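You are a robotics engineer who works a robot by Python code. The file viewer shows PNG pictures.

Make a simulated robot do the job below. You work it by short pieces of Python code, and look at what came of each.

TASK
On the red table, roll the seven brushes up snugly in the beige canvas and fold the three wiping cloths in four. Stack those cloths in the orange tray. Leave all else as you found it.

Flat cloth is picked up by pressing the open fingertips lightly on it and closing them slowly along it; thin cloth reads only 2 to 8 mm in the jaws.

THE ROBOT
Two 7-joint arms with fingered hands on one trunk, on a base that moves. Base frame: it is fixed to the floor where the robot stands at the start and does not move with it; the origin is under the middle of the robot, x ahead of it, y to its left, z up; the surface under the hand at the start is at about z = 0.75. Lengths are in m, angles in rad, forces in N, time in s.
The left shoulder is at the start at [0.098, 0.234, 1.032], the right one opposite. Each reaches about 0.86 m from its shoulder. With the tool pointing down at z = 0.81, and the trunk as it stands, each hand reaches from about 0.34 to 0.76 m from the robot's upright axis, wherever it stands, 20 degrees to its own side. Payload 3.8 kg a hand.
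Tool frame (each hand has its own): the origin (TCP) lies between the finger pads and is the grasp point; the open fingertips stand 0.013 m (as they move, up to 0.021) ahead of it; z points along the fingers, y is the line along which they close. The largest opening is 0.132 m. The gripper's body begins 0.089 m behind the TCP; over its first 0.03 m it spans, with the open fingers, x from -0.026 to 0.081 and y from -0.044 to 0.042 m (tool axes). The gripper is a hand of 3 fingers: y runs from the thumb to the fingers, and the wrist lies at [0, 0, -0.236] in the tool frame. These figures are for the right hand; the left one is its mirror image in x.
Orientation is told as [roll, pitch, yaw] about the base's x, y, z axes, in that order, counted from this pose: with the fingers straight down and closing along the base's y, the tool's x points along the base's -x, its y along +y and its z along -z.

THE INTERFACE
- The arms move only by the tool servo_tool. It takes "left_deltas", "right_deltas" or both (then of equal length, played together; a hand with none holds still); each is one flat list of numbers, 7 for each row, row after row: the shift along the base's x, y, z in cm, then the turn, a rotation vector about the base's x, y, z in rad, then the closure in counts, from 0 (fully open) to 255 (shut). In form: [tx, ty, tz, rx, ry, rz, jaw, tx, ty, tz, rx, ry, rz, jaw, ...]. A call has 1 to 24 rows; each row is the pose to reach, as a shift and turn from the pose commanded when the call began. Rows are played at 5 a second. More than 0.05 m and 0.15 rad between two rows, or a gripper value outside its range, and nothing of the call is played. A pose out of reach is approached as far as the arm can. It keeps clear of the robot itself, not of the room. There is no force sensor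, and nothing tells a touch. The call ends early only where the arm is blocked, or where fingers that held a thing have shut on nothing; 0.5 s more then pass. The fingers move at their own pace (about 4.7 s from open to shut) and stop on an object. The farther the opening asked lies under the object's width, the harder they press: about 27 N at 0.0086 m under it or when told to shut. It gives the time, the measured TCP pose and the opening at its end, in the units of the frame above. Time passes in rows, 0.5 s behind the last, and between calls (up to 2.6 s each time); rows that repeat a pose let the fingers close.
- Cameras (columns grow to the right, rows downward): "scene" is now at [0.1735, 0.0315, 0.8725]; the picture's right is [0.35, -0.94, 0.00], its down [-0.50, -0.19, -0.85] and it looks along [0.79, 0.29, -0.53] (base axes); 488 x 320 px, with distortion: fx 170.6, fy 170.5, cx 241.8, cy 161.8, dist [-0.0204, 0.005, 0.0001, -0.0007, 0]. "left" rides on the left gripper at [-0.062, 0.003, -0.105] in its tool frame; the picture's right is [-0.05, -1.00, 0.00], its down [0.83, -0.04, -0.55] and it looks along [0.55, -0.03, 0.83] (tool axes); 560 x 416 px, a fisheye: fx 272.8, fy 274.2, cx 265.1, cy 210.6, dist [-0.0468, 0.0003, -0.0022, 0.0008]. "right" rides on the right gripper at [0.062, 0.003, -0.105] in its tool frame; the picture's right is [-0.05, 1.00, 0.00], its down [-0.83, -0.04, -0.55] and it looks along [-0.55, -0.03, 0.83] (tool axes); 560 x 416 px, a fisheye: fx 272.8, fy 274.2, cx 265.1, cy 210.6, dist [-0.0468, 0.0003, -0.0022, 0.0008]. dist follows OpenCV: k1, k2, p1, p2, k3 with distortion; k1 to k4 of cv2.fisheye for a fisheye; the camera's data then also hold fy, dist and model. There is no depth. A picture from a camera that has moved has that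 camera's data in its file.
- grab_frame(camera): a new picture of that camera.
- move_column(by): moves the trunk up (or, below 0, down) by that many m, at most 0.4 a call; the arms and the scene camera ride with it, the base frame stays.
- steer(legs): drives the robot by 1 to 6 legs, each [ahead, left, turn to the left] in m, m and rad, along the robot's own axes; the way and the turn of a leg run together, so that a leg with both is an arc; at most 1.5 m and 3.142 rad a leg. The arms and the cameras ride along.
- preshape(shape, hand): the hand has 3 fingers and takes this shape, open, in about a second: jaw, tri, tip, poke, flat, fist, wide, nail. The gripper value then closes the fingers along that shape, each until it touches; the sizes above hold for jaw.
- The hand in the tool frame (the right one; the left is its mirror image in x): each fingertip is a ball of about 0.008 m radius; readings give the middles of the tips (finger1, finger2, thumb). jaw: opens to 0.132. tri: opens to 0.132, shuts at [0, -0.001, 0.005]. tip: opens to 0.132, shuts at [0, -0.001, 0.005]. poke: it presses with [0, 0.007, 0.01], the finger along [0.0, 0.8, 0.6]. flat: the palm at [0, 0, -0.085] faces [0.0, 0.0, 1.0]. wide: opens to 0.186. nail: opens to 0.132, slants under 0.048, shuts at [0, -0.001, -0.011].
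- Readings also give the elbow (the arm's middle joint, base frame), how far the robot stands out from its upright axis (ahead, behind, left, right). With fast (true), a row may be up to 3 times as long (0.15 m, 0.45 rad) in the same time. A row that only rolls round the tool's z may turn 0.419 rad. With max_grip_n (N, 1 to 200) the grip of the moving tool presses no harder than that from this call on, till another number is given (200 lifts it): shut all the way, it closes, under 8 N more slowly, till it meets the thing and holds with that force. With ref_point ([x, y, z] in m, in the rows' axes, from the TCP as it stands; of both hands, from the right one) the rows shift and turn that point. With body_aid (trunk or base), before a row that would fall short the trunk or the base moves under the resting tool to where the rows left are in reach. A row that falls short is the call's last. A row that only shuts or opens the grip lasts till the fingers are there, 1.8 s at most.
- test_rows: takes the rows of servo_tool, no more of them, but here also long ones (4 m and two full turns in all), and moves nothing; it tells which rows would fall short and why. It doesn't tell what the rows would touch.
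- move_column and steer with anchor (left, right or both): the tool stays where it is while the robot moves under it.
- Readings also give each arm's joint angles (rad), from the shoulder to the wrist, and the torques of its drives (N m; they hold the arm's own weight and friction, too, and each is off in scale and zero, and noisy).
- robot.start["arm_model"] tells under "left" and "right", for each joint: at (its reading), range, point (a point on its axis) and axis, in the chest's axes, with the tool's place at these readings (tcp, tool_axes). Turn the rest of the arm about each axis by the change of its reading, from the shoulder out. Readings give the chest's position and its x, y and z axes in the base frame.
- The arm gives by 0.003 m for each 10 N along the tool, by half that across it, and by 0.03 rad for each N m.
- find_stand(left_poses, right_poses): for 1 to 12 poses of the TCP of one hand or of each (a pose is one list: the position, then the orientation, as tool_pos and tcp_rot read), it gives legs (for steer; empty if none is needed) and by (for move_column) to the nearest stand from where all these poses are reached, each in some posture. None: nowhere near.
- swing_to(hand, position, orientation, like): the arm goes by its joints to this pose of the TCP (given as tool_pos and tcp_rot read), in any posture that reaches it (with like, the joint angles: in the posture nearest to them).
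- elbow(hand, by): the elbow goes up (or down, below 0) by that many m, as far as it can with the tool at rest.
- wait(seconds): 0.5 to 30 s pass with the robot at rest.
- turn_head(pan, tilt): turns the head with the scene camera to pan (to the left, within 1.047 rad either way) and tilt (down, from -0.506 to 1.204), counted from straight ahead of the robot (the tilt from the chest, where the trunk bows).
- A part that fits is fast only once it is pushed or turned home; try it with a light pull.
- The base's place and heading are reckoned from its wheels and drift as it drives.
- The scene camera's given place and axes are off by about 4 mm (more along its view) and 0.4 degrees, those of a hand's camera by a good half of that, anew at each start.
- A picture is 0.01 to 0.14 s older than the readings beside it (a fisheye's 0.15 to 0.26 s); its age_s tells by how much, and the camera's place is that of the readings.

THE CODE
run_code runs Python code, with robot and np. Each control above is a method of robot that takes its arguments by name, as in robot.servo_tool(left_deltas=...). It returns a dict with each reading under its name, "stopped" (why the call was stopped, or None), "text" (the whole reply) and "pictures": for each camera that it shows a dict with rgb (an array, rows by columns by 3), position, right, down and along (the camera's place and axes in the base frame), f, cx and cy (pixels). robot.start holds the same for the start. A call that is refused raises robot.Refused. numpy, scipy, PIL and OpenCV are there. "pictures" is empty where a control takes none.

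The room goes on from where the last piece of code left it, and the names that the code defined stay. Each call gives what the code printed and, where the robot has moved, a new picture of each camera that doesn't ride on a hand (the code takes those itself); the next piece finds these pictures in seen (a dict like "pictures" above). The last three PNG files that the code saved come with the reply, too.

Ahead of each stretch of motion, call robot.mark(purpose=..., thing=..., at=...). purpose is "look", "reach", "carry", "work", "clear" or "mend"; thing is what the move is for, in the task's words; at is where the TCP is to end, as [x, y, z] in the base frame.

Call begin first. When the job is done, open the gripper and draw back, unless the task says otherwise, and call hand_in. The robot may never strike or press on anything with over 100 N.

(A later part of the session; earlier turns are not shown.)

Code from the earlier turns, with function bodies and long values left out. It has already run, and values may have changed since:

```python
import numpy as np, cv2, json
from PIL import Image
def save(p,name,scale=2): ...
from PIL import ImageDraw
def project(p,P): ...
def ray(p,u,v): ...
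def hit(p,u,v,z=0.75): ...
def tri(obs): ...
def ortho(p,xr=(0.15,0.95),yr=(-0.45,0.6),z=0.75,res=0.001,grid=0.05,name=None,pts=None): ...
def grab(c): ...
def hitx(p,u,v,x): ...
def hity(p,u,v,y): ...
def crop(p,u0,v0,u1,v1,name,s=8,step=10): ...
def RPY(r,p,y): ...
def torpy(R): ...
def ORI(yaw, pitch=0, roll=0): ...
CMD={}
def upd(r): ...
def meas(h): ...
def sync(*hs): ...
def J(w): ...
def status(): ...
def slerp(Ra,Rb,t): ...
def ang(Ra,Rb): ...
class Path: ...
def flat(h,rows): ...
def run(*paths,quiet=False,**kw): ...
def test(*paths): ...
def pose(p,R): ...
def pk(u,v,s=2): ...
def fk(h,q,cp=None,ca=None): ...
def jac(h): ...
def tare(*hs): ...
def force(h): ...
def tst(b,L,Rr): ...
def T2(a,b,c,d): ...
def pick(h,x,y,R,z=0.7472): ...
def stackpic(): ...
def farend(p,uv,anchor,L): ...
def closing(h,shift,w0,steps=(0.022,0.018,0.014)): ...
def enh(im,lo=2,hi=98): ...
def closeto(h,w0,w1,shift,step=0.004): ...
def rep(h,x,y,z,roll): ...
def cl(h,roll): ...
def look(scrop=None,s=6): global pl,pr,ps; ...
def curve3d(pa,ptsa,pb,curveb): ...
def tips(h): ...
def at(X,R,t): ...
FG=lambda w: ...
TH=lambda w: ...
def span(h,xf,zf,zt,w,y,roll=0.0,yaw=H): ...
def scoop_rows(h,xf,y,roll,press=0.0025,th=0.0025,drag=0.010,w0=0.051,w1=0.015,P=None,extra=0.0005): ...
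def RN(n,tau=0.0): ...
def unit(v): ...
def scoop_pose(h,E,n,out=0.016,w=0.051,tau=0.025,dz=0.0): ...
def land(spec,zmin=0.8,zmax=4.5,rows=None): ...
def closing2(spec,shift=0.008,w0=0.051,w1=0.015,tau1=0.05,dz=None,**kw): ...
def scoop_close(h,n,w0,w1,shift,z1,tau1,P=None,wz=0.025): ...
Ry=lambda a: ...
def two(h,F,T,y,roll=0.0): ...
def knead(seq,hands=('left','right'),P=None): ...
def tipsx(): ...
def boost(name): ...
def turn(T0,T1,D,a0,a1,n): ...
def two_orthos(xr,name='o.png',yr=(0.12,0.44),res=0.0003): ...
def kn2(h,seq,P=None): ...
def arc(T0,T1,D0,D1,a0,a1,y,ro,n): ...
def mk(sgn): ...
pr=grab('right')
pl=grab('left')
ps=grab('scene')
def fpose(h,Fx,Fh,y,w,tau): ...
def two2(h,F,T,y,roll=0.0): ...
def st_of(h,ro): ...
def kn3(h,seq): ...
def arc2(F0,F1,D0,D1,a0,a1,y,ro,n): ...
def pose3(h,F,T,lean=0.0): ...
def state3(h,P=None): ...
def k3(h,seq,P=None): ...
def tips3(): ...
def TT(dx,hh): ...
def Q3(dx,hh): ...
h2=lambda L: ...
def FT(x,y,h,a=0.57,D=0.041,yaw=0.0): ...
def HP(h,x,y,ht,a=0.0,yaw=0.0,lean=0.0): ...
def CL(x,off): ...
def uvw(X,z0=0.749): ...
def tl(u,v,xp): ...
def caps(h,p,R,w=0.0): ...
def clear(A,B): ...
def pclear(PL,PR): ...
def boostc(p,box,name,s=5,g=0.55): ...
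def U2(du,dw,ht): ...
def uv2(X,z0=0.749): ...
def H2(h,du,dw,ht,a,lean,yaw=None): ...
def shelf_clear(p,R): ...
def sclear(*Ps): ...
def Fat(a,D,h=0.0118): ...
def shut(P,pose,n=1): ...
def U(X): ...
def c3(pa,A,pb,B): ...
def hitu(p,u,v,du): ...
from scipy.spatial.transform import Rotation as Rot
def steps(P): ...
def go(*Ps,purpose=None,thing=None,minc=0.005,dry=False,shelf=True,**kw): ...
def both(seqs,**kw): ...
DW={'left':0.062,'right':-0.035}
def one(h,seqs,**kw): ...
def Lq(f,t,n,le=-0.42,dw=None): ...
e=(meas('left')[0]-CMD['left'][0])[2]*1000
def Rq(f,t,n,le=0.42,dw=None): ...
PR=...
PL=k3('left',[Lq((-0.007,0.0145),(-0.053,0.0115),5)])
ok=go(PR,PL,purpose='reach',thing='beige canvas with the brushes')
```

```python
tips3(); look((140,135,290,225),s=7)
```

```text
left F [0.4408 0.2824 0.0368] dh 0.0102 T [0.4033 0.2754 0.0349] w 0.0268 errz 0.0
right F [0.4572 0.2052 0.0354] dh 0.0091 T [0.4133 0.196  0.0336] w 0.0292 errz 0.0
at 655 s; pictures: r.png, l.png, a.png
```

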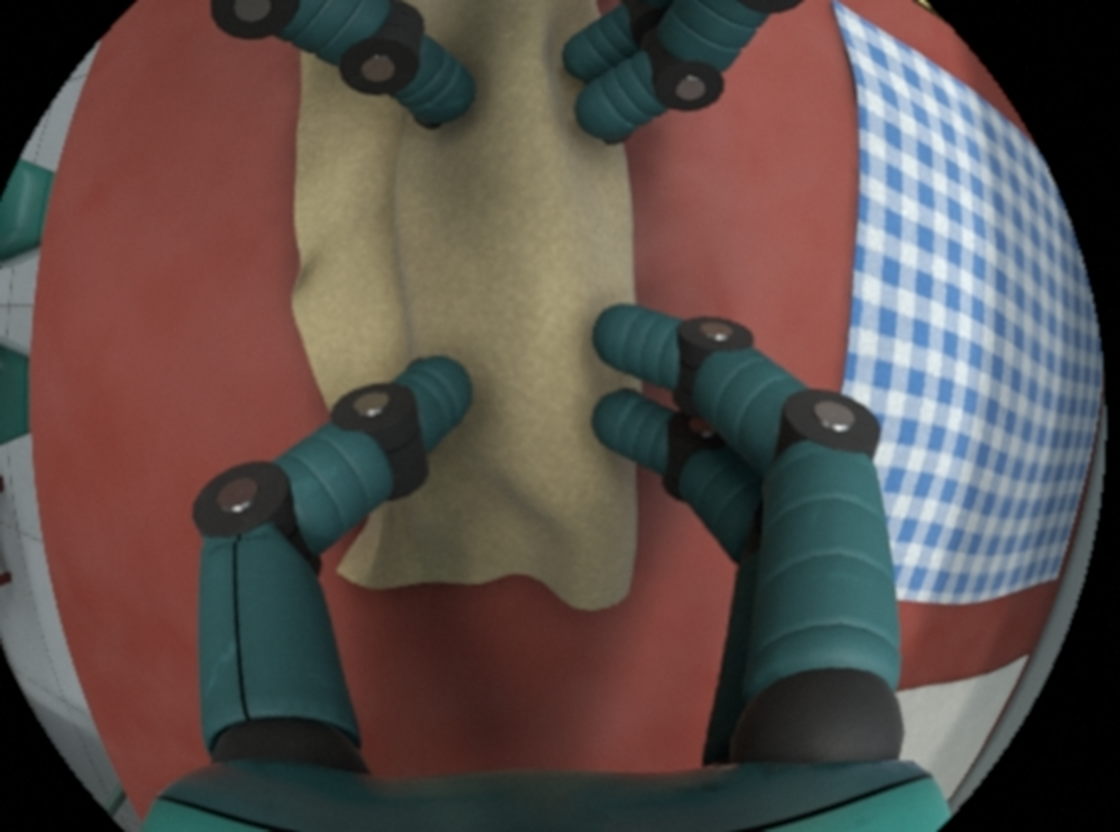

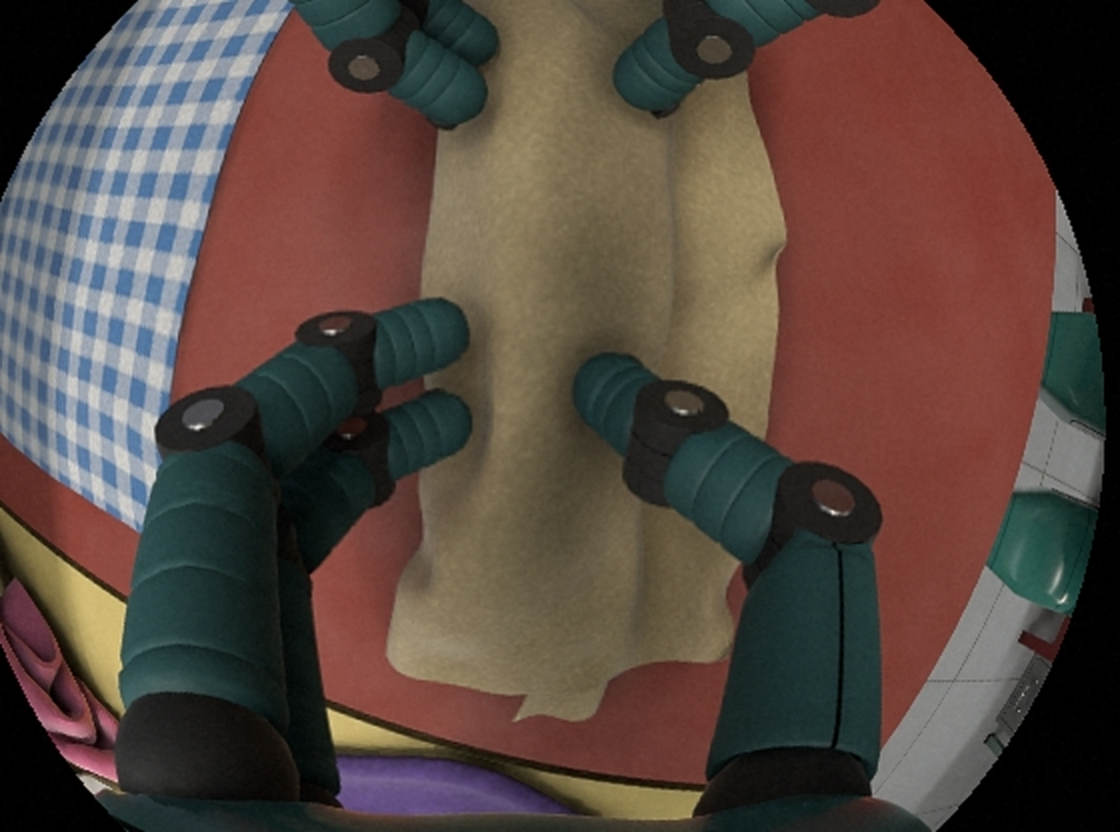

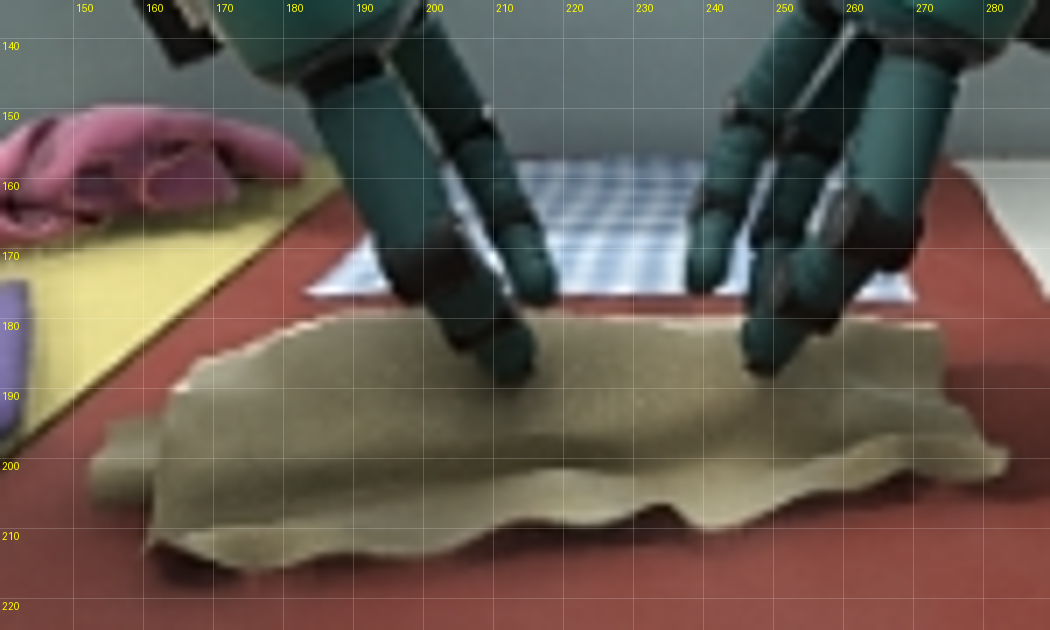

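```python
def orthoU(p,name,z=0.762,ur=(-0.125,0.045),wr=(-0.15,0.16),res=0.0003,grid=0.02):
    us=np.arange(ur[1],ur[0],-res); ws=np.arange(wr[1],wr[0],-res); Uu,W=np.meshgrid(us,ws,indexing='ij'); X,Y,_=U2(Uu,W,0)
    u,v,ok=project(p,np.stack([X,Y,np.full_like(X,z)],-1)); u=np.where(ok,u,-10);v=np.where(ok,v,-10)
    im=cv2.remap(np.asarray(p['rgb']).astype(np.uint8),u.astype(np.float32),v.astype(np.float32),cv2.INTER_CUBIC)
    I=Image.fromarray(im); D=ImageDraw.Draw(I,'RGBA')
    for x in np.arange(np.ceil(ur[0]/grid)*grid,ur[1],grid):
        r=(ur[1]-x)/res; D.line([(0,r),(I.width,r)],fill=(255,255,255,60)); D.text((2,r),'%.2f'%x,fill=(255,255,0,255))
    for y in np.arange(np.ceil(wr[0]/grid)*grid,wr[1],grid):
        c=(wr[1]-y)/res; D.line([(c,0),(c,I.height)],fill=(255,255,255,60)); D.text((c+2,2),'%.2f'%y,fill=(255,255,0,255))
    I.save(name)
orthoU(pl,'o1.png'); orthoU(pr,'o2.png')
for du in (-0.025,-0.015): print(du,[U(hitu(ps,u,v,du)) for u,v in [(170,185),(192,179),(225,179.5),(265,181)]])
```

```text
-0.025 [[-0.025, 0.108, 0.031], [-0.025, 0.064, 0.041], [-0.025, -0.003, 0.035], [-0.025, -0.093, 0.025]]
-0.015 [[-0.015, 0.111, 0.027], [-0.015, 0.066, 0.037], [-0.015, -0.004, 0.031], [-0.015, -0.097, 0.021]]
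at 655 s; pictures: o1.png, o2.png
```

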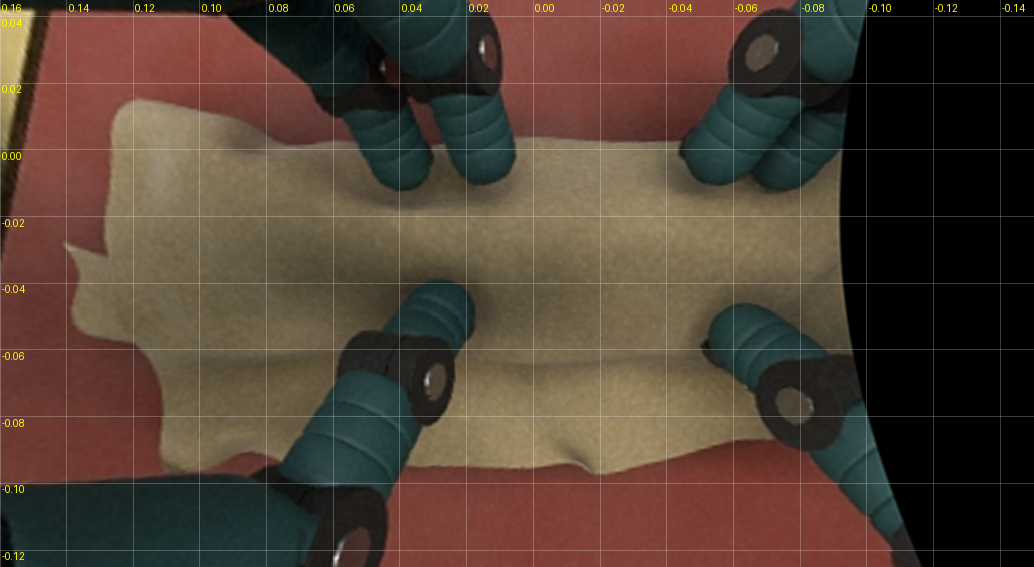

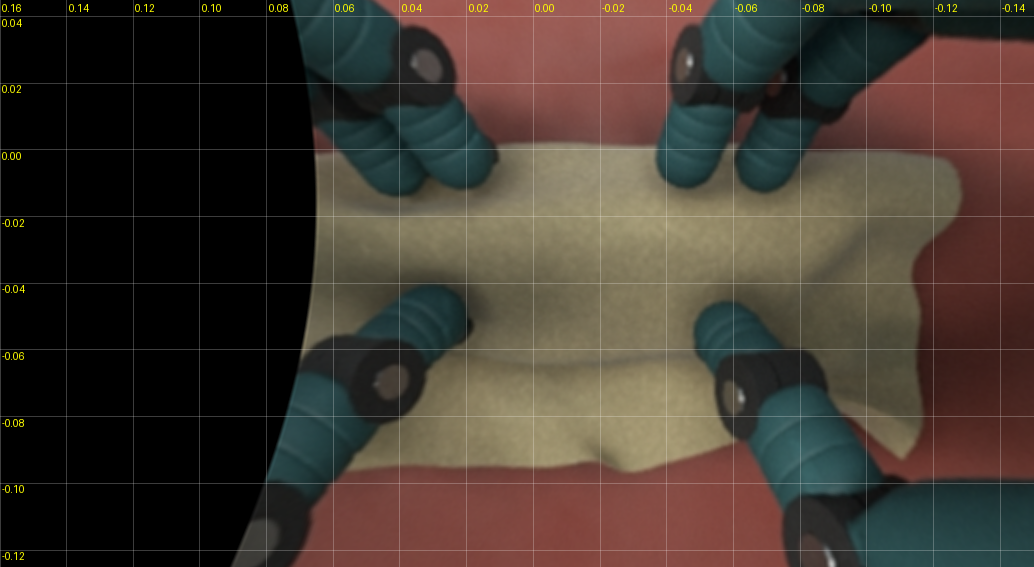

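```python
PL=k3('left',[Lq((0.004,0.040),(-0.060,0.040),3,-0.42),Lq((0.013,0.024),(-0.074,0.022),4,-0.42),Lq((0.013,0.017),(-0.074,0.0076),3,-0.42),Lq((0.013,0.017),(-0.086,0.0082),4,-0.42),Lq((0.012,0.024),(-0.086,0.020),2,-0.42)])
PR=k3('right',[Rq((0.004,0.040),(-0.060,0.040),3,0.43),Rq((0.013,0.024),(-0.074,0.022),4,0.43,-0.045),Rq((0.013,0.018),(-0.074,0.0082),3,0.43,-0.045),Rq((0.013,0.018),(-0.086,0.0090),4,0.43,-0.045),Rq((0.012,0.025),(-0.086,0.020),2,0.43,-0.045)])
k3('left',[Lq((0.010,0.050),(-0.078,0.048),3,-0.36,0.04),(U2(-0.026,0.117,0.045),U2(-0.068,0.108,0.043),-0.05,9)],PL)
k3('right',[Rq((0.010,0.050),(-0.078,0.048),3,0.38,-0.055),(U2(-0.028,-0.107,0.045),U2(-0.070,-0.100,0.043),0.10,9)],PR)
if go(PL,PR,purpose='work',thing='beige canvas with the brushes'): look((140,150,300,230),s=7)
```

```text
hands (0.0055, 11, 11) shelf 0.0954 steps [array([0.01 , 0.057]), array([0.01 , 0.048])] rows 28 reach True
left F [0.4074 0.3686 0.0461] dh 0.0012 T [0.3675 0.3526 0.0432] w 0.0281 errz 0.3
right F [0.4482 0.1506 0.0456] dh 0.0024 T [0.4053 0.1497 0.0445] w 0.0292 errz 0.3
at 662 s; pictures: scene, r.png, l.png, a.png
```

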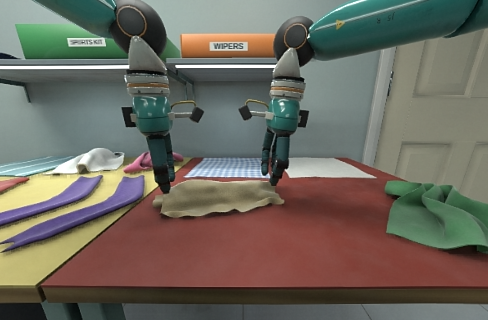

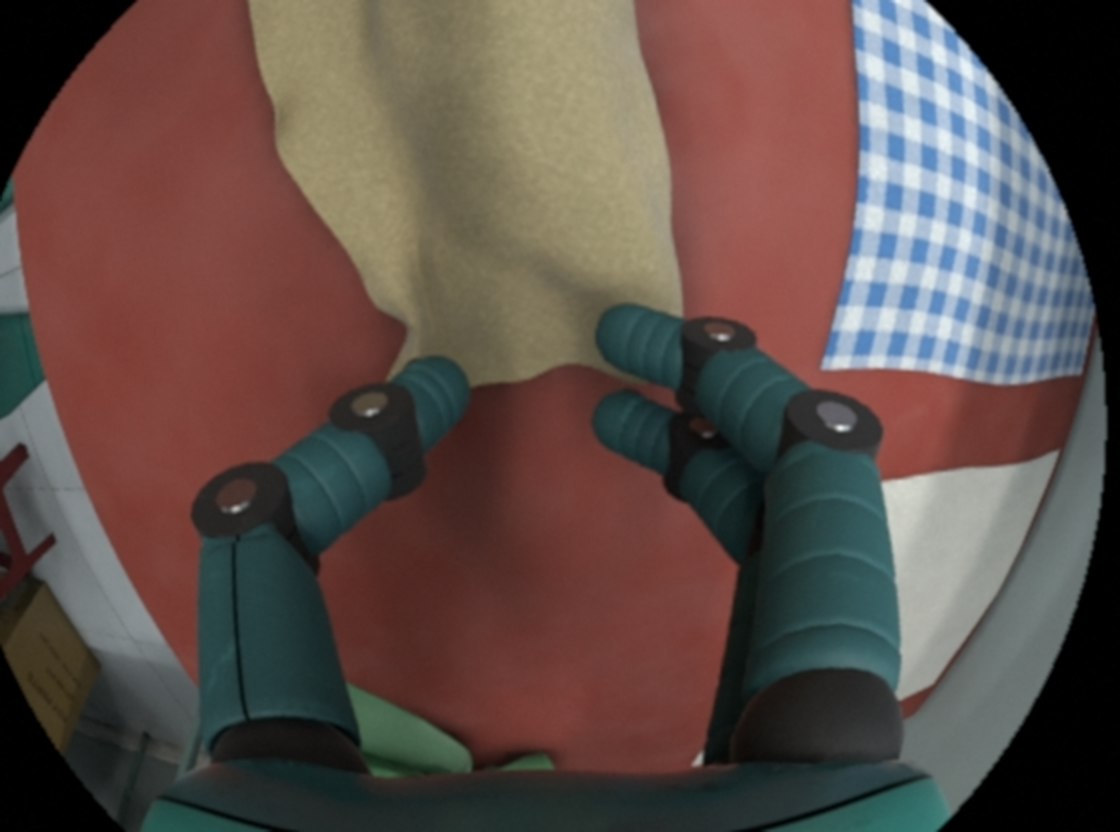

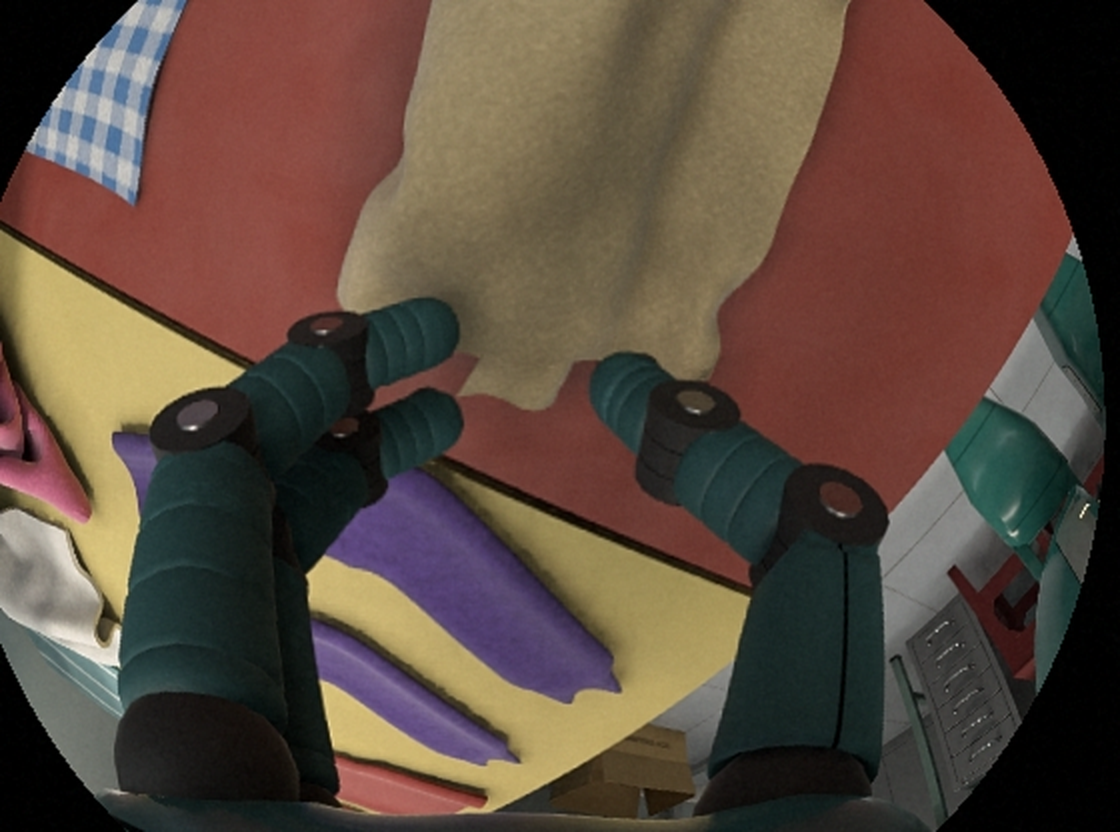

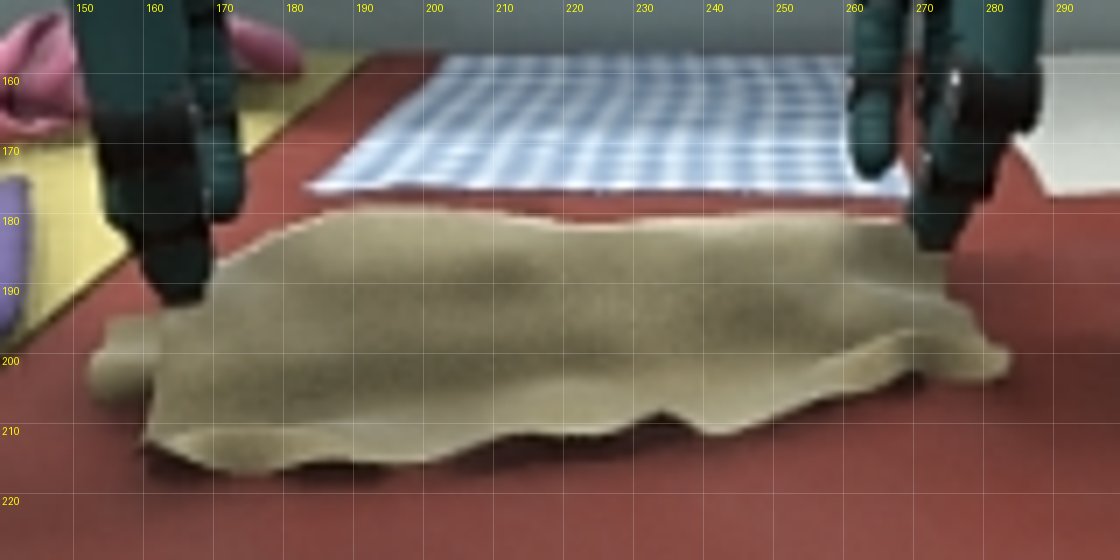

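```python
orthoU(pl,'o1.png',wr=(0.0,0.16),res=0.0002); orthoU(pr,'o2.png',wr=(-0.15,0.01),res=0.0002)
print(c3(pr,h2([(277,140),(330,220),(372,295),(405,322),(390,372),(520,380),(575,365)]),ps,[(242,211.3),(250,208),(258,202),(268,197),(276,197.5),(283,201),(278,194),(274,191),(274,181)]))
crop(ps,245,172,295,212,'c2.png',s=20,step=5)
```

```text
[[-0.104, -0.026, 0.003], [-0.092, -0.056, 0.011], [-0.085, -0.08, 0.016], [-0.079, -0.091, 0.012], [-0.089, -0.106, 0.009], [-0.052, -0.127, -0.013], [-0.033, -0.128, -0.012]]
at 662 s; pictures: o1.png, o2.png, c2.png
```

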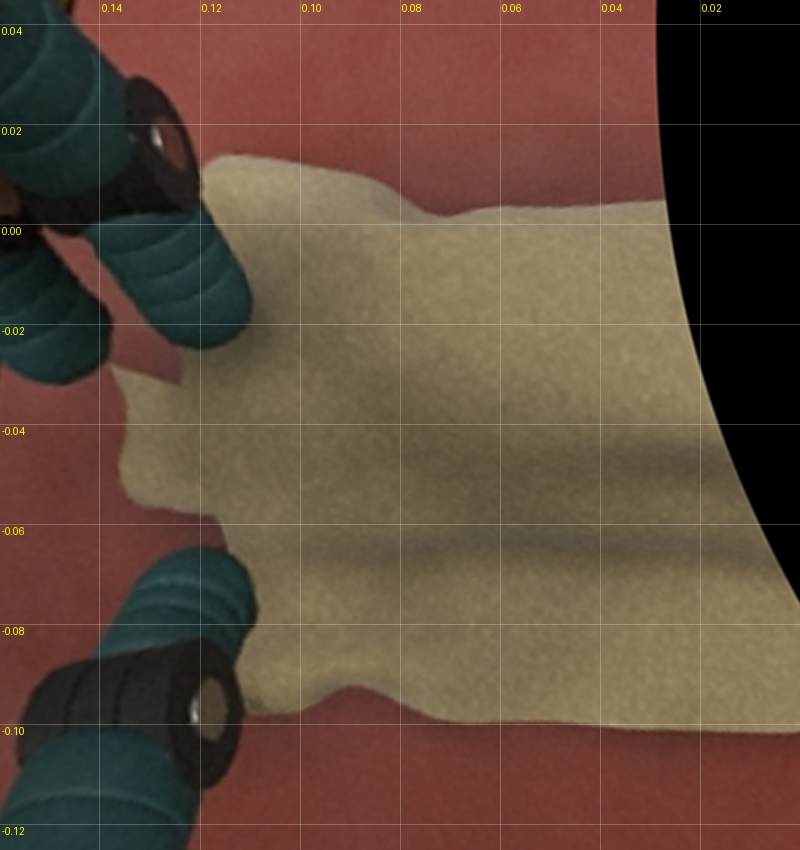

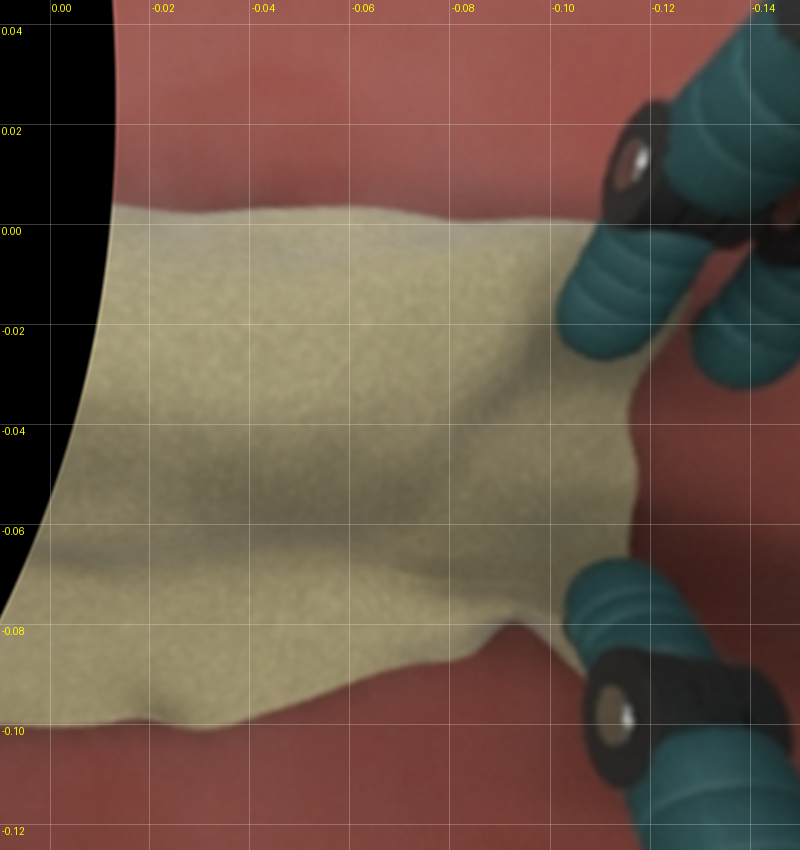

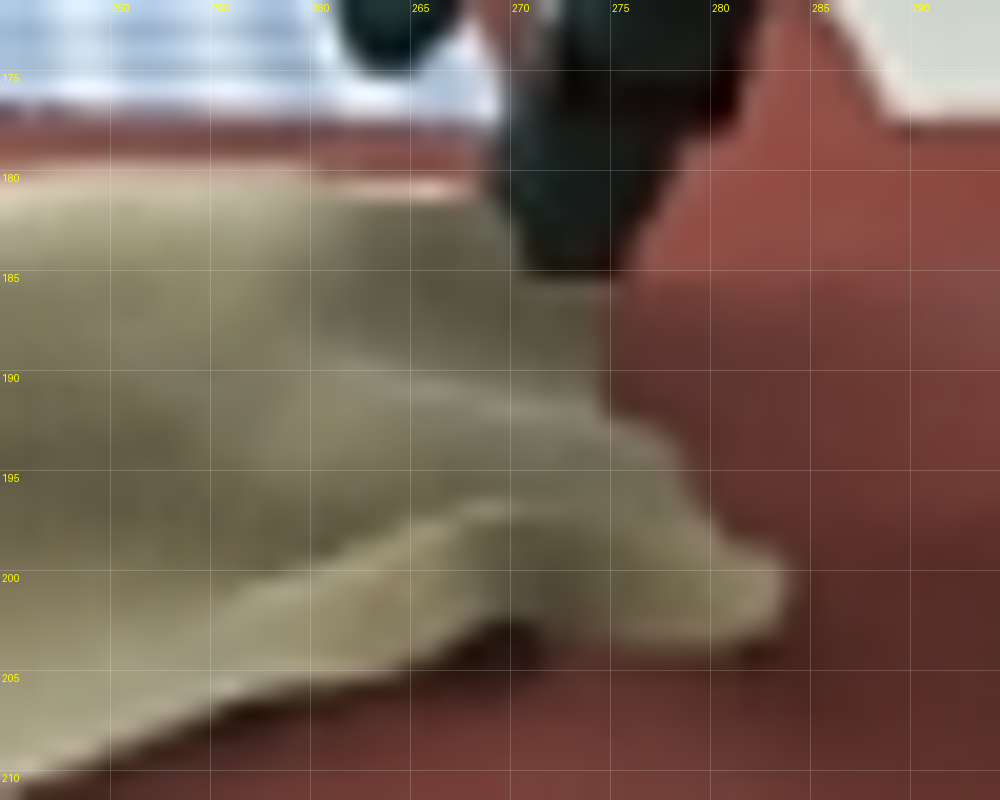

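```python
PL=k3('left',[(U2(-0.030,0.115,0.020),U2(-0.067,0.107,0.018),-0.03,3),(U2(-0.031,0.115,0.0118),U2(-0.067,0.107,0.0080),-0.03,3)])
PR=k3('right',[(U2(-0.033,-0.106,0.020),U2(-0.072,-0.101,0.018),0.03,3),(U2(-0.034,-0.106,0.0118),U2(-0.072,-0.101,0.0080),0.03,3)])
if go(PL,PR,purpose='reach',thing='ends of the beige canvas',max_grip_n=20): look((140,150,300,230),s=7)
```

```text
hands (0.0465, 11, 11) shelf 0.1365 steps [array([0.008, 0.017]), array([0.008, 0.026])] rows 6 reach True
left F [0.4033 0.3643 0.0203] dh 0.003 T [0.3706 0.3501 0.016 ] w 0.0205 errz 7.4
right F [0.4402 0.1498 0.0135] dh 0.0008 T [0.4008 0.1472 0.009 ] w 0.0221 errz 1.1
at 664 s; pictures: scene, r.png, l.png, a.png
```

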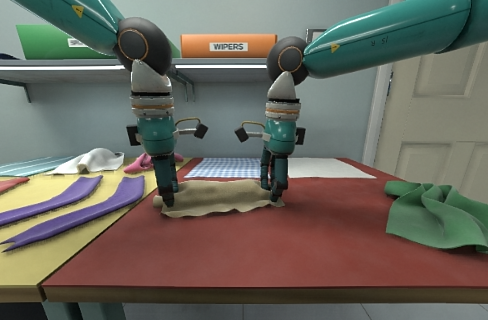

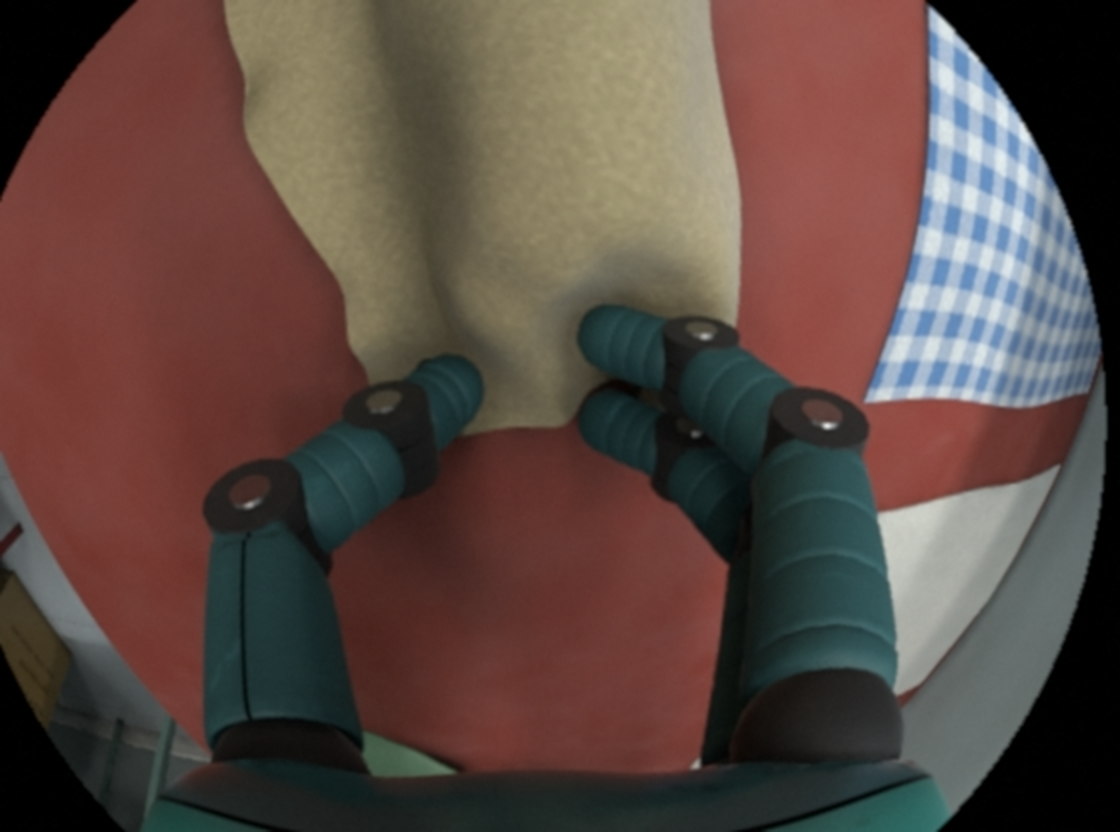

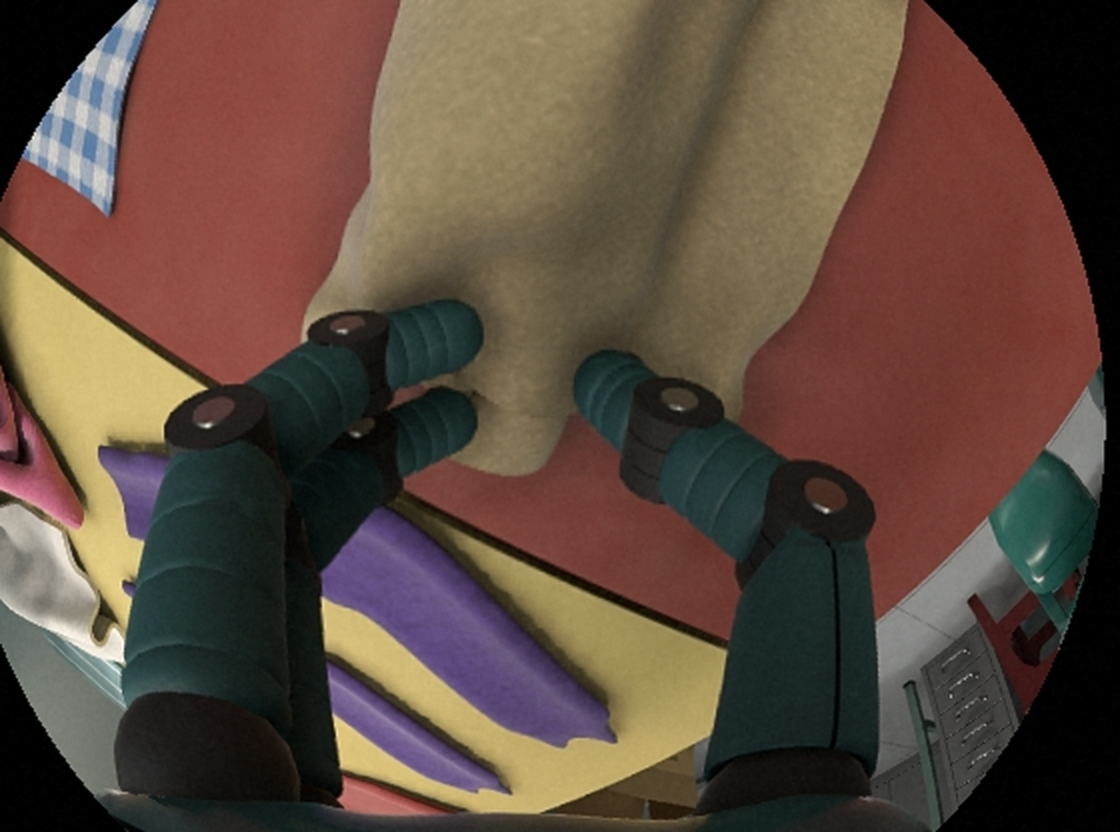

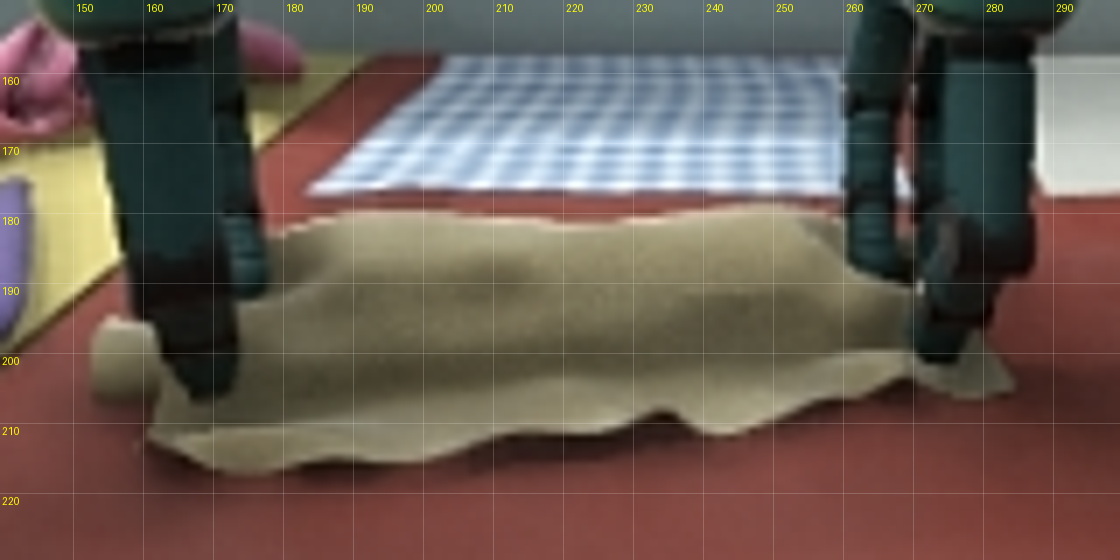

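```python
PL=k3('left',[(U2(-0.031,0.116,0.024),U2(-0.067,0.107,0.018),-0.03,2),(U2(-0.032,0.127,0.023),U2(-0.067,0.110,0.016),-0.03,2),(U2(-0.033,0.127,0.0150),U2(-0.067,0.110,0.0100),-0.03,2)])
ok=go(PL,purpose='mend',thing='left end of the beige canvas')
e=(meas('left')[0]-CMD['left'][0])[2]*1000
if ok and e<1.0:
    go(k3('left',[(U2(-0.033,0.127,0.0115),U2(-0.067,0.110,0.0080),-0.03,2)]),purpose='reach',thing='left end of the beige canvas')
look((140,170,200,225),s=14)
```

```text
hands (0.0453, 11, 11) shelf 0.1994 steps [array([0.006, 0.106])] rows 6 reach True
left F [0.3986 0.3787 0.0151] dh 0.0011 T [0.3672 0.3551 0.0099] w 0.022 errz 0.0
right F [0.4408 0.1492 0.0138] dh 0.0007 T [0.4012 0.1467 0.0094] w 0.022 errz 1.4
hands (0.0573, 11, 11) shelf 0.1925 steps [array([0.001, 0.019])] rows 2 reach True
left F [0.3986 0.3788 0.0126] dh 0.0012 T [0.3687 0.3554 0.0095] w 0.0221 errz 1.1
right F [0.441  0.1493 0.0135] dh 0.0007 T [0.4016 0.1468 0.009 ] w 0.0227 errz 1.1
at 670 s; pictures: scene, r.png, l.png, a.png
```

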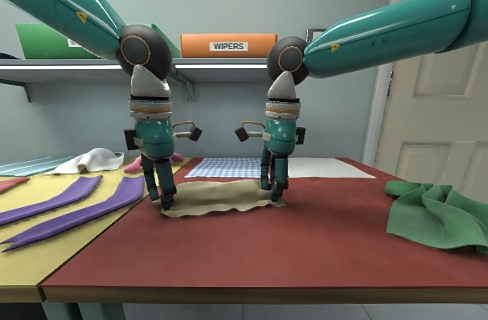

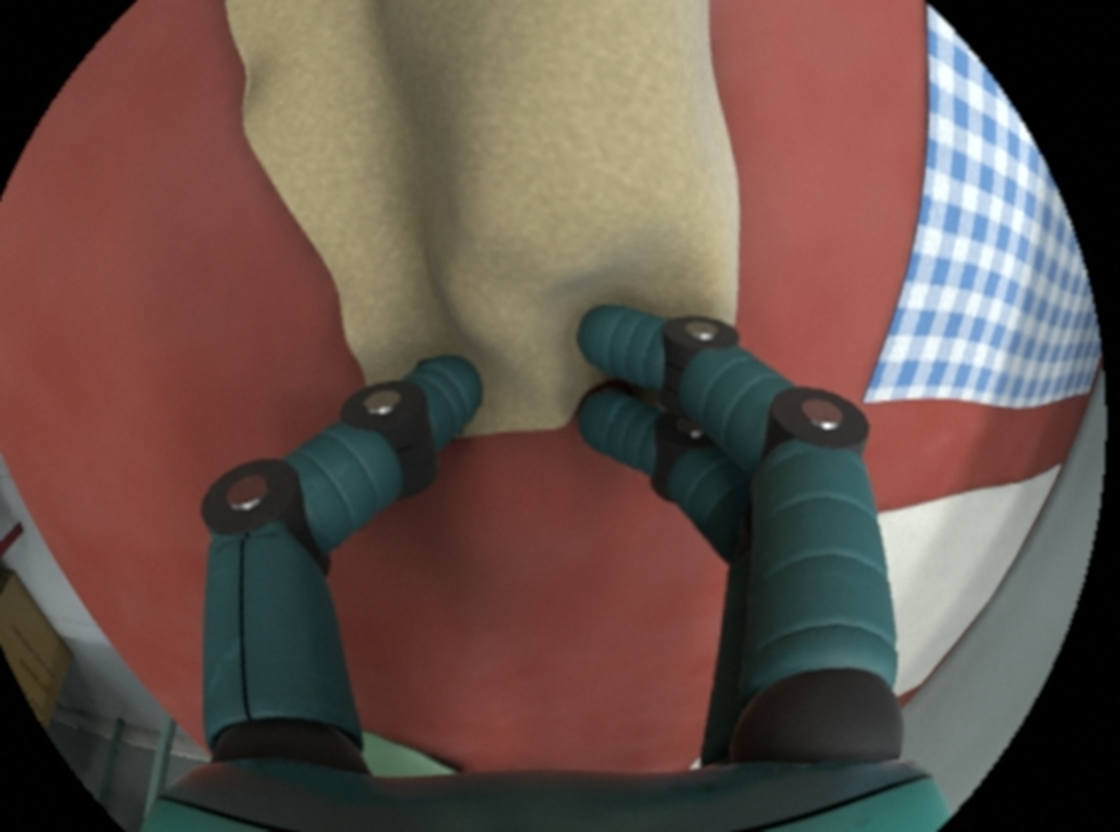

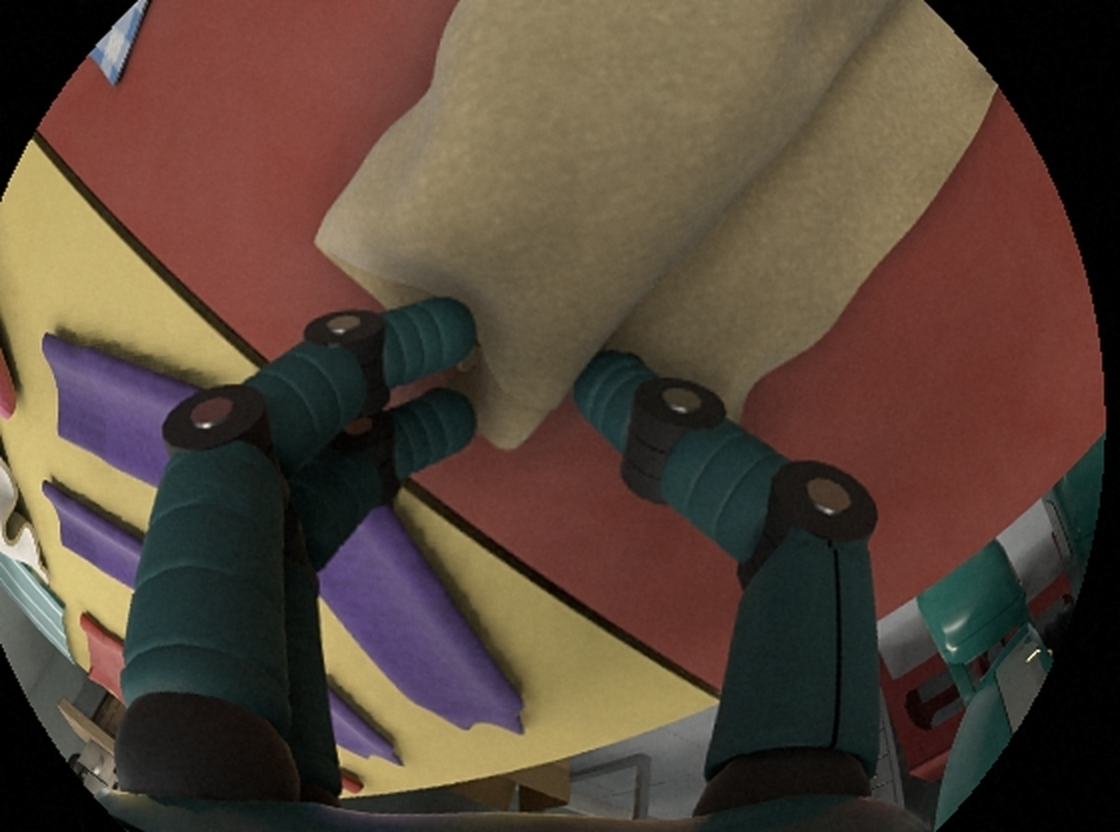

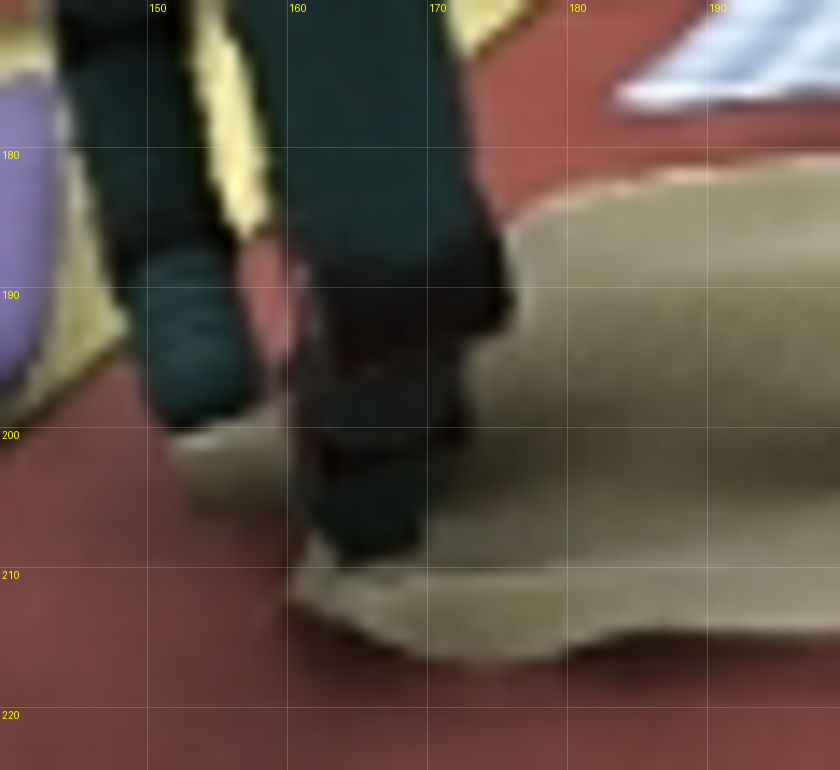

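```python
PL=k3('left',[(U2(-0.035,0.1245,0.0110),U2(-0.0505,0.1175,0.0092),-0.03,5)]); PL.hold(3,255)
PR=k3('right',[(U2(-0.037,-0.105,0.0115),U2(-0.0540,-0.103,0.0092),0.03,5)]); PR.hold(3,255)
if go(PL,PR,purpose='reach',thing='ends of the beige canvas'): look((140,150,300,230),s=7)
```

```text
hands (0.0577, 11, 11) shelf 0.1574 steps [array([0.002, 0.026]), array([0.001, 0.03 ])] rows 8 reach True
left F [0.3962 0.3757 0.013 ] dh 0.0023 T [0.3834 0.3664 0.0116] w 0.0074 errz 0.0
right F [0.4354 0.15   0.0139] dh 0.0006 T [0.4237 0.1492 0.0137] w 0.0058 errz 0.2
at 672 s; pictures: scene, r.png, l.png, a.png
```

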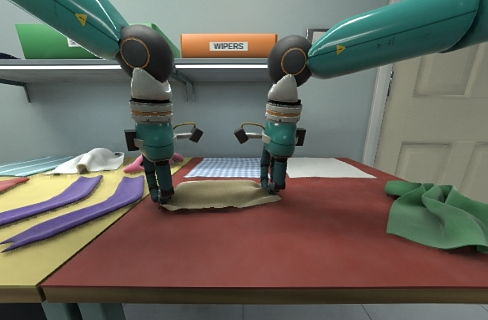

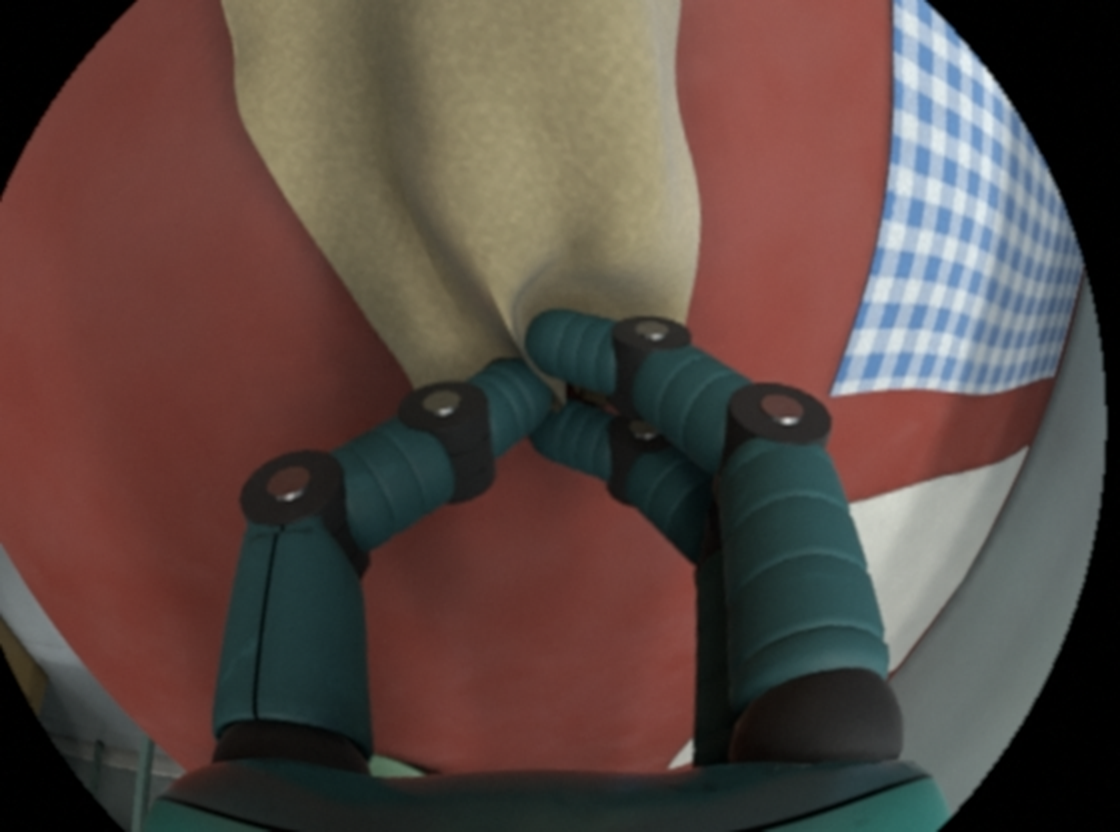

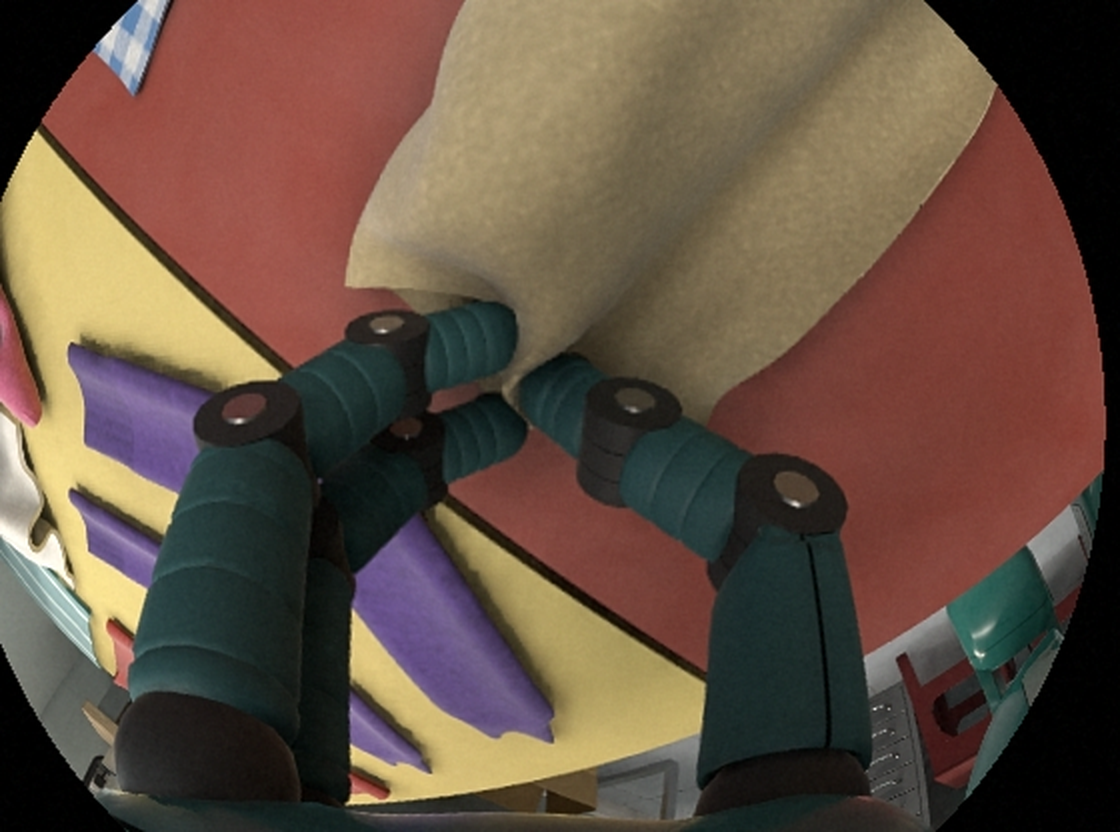

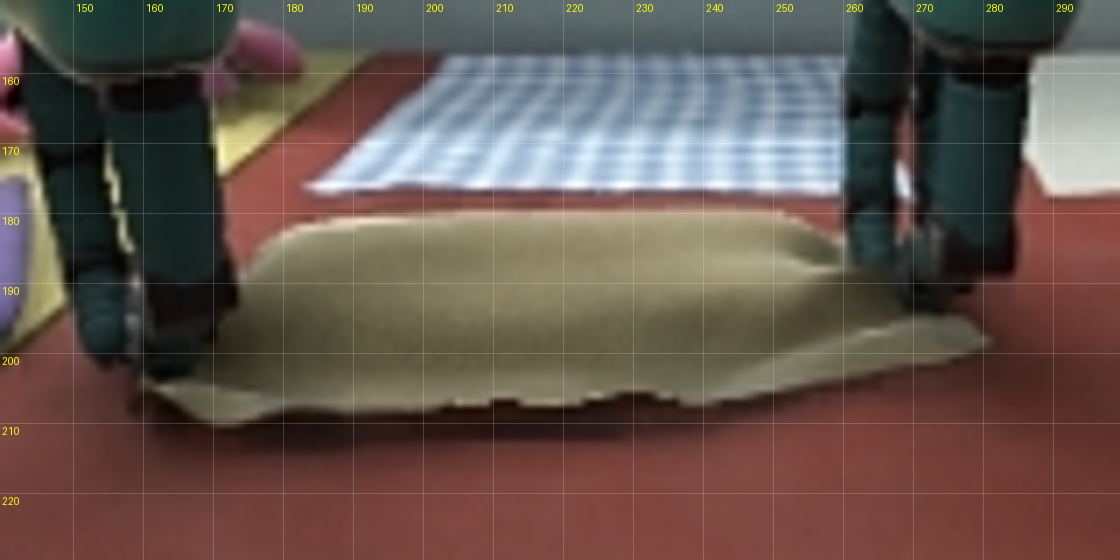

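```python
def dU(du,dw,dz): return np.array([*(np.array(U2(du,dw,0))-np.array(U2(0,0,0)))[:2],dz])
def shift2(steps_,**kw):
    Ps=[]
    for h,sg in (('left',1),('right',-1)):
        P=Path(h); p0=P.p.copy(); R_=P.R.copy(); ax=dU(0,1,0)
        for du,sp,dz,rot,n in steps_:
            P.to(p0+dU(du,sg*sp,dz),Rot.from_rotvec(ax*rot).as_matrix()@R_,P.j,n=n)
        Ps.append(P)
    return go(*Ps,**kw)
if shift2([(0.003,0.0005,0.012,0,3),(0.008,0.001,0.028,0,4)],purpose='work',thing='beige canvas with the brushes'): look((140,140,300,220),s=7)
```

```text
hands (0.058, 11, 11) shelf 0.1563 steps [array([0.004, 0.   ]), array([0.004, 0.   ])] rows 7 reach True
left F [0.4035 0.3766 0.0385] dh 0.002 T [0.3915 0.3686 0.0386] w 0.0023 errz -0.9
right F [0.4445 0.1505 0.0407] dh 0.0001 T [0.4338 0.1501 0.0412] w 0.0047 errz 0.0
at 674 s; pictures: scene, r.png, l.png, a.png
```

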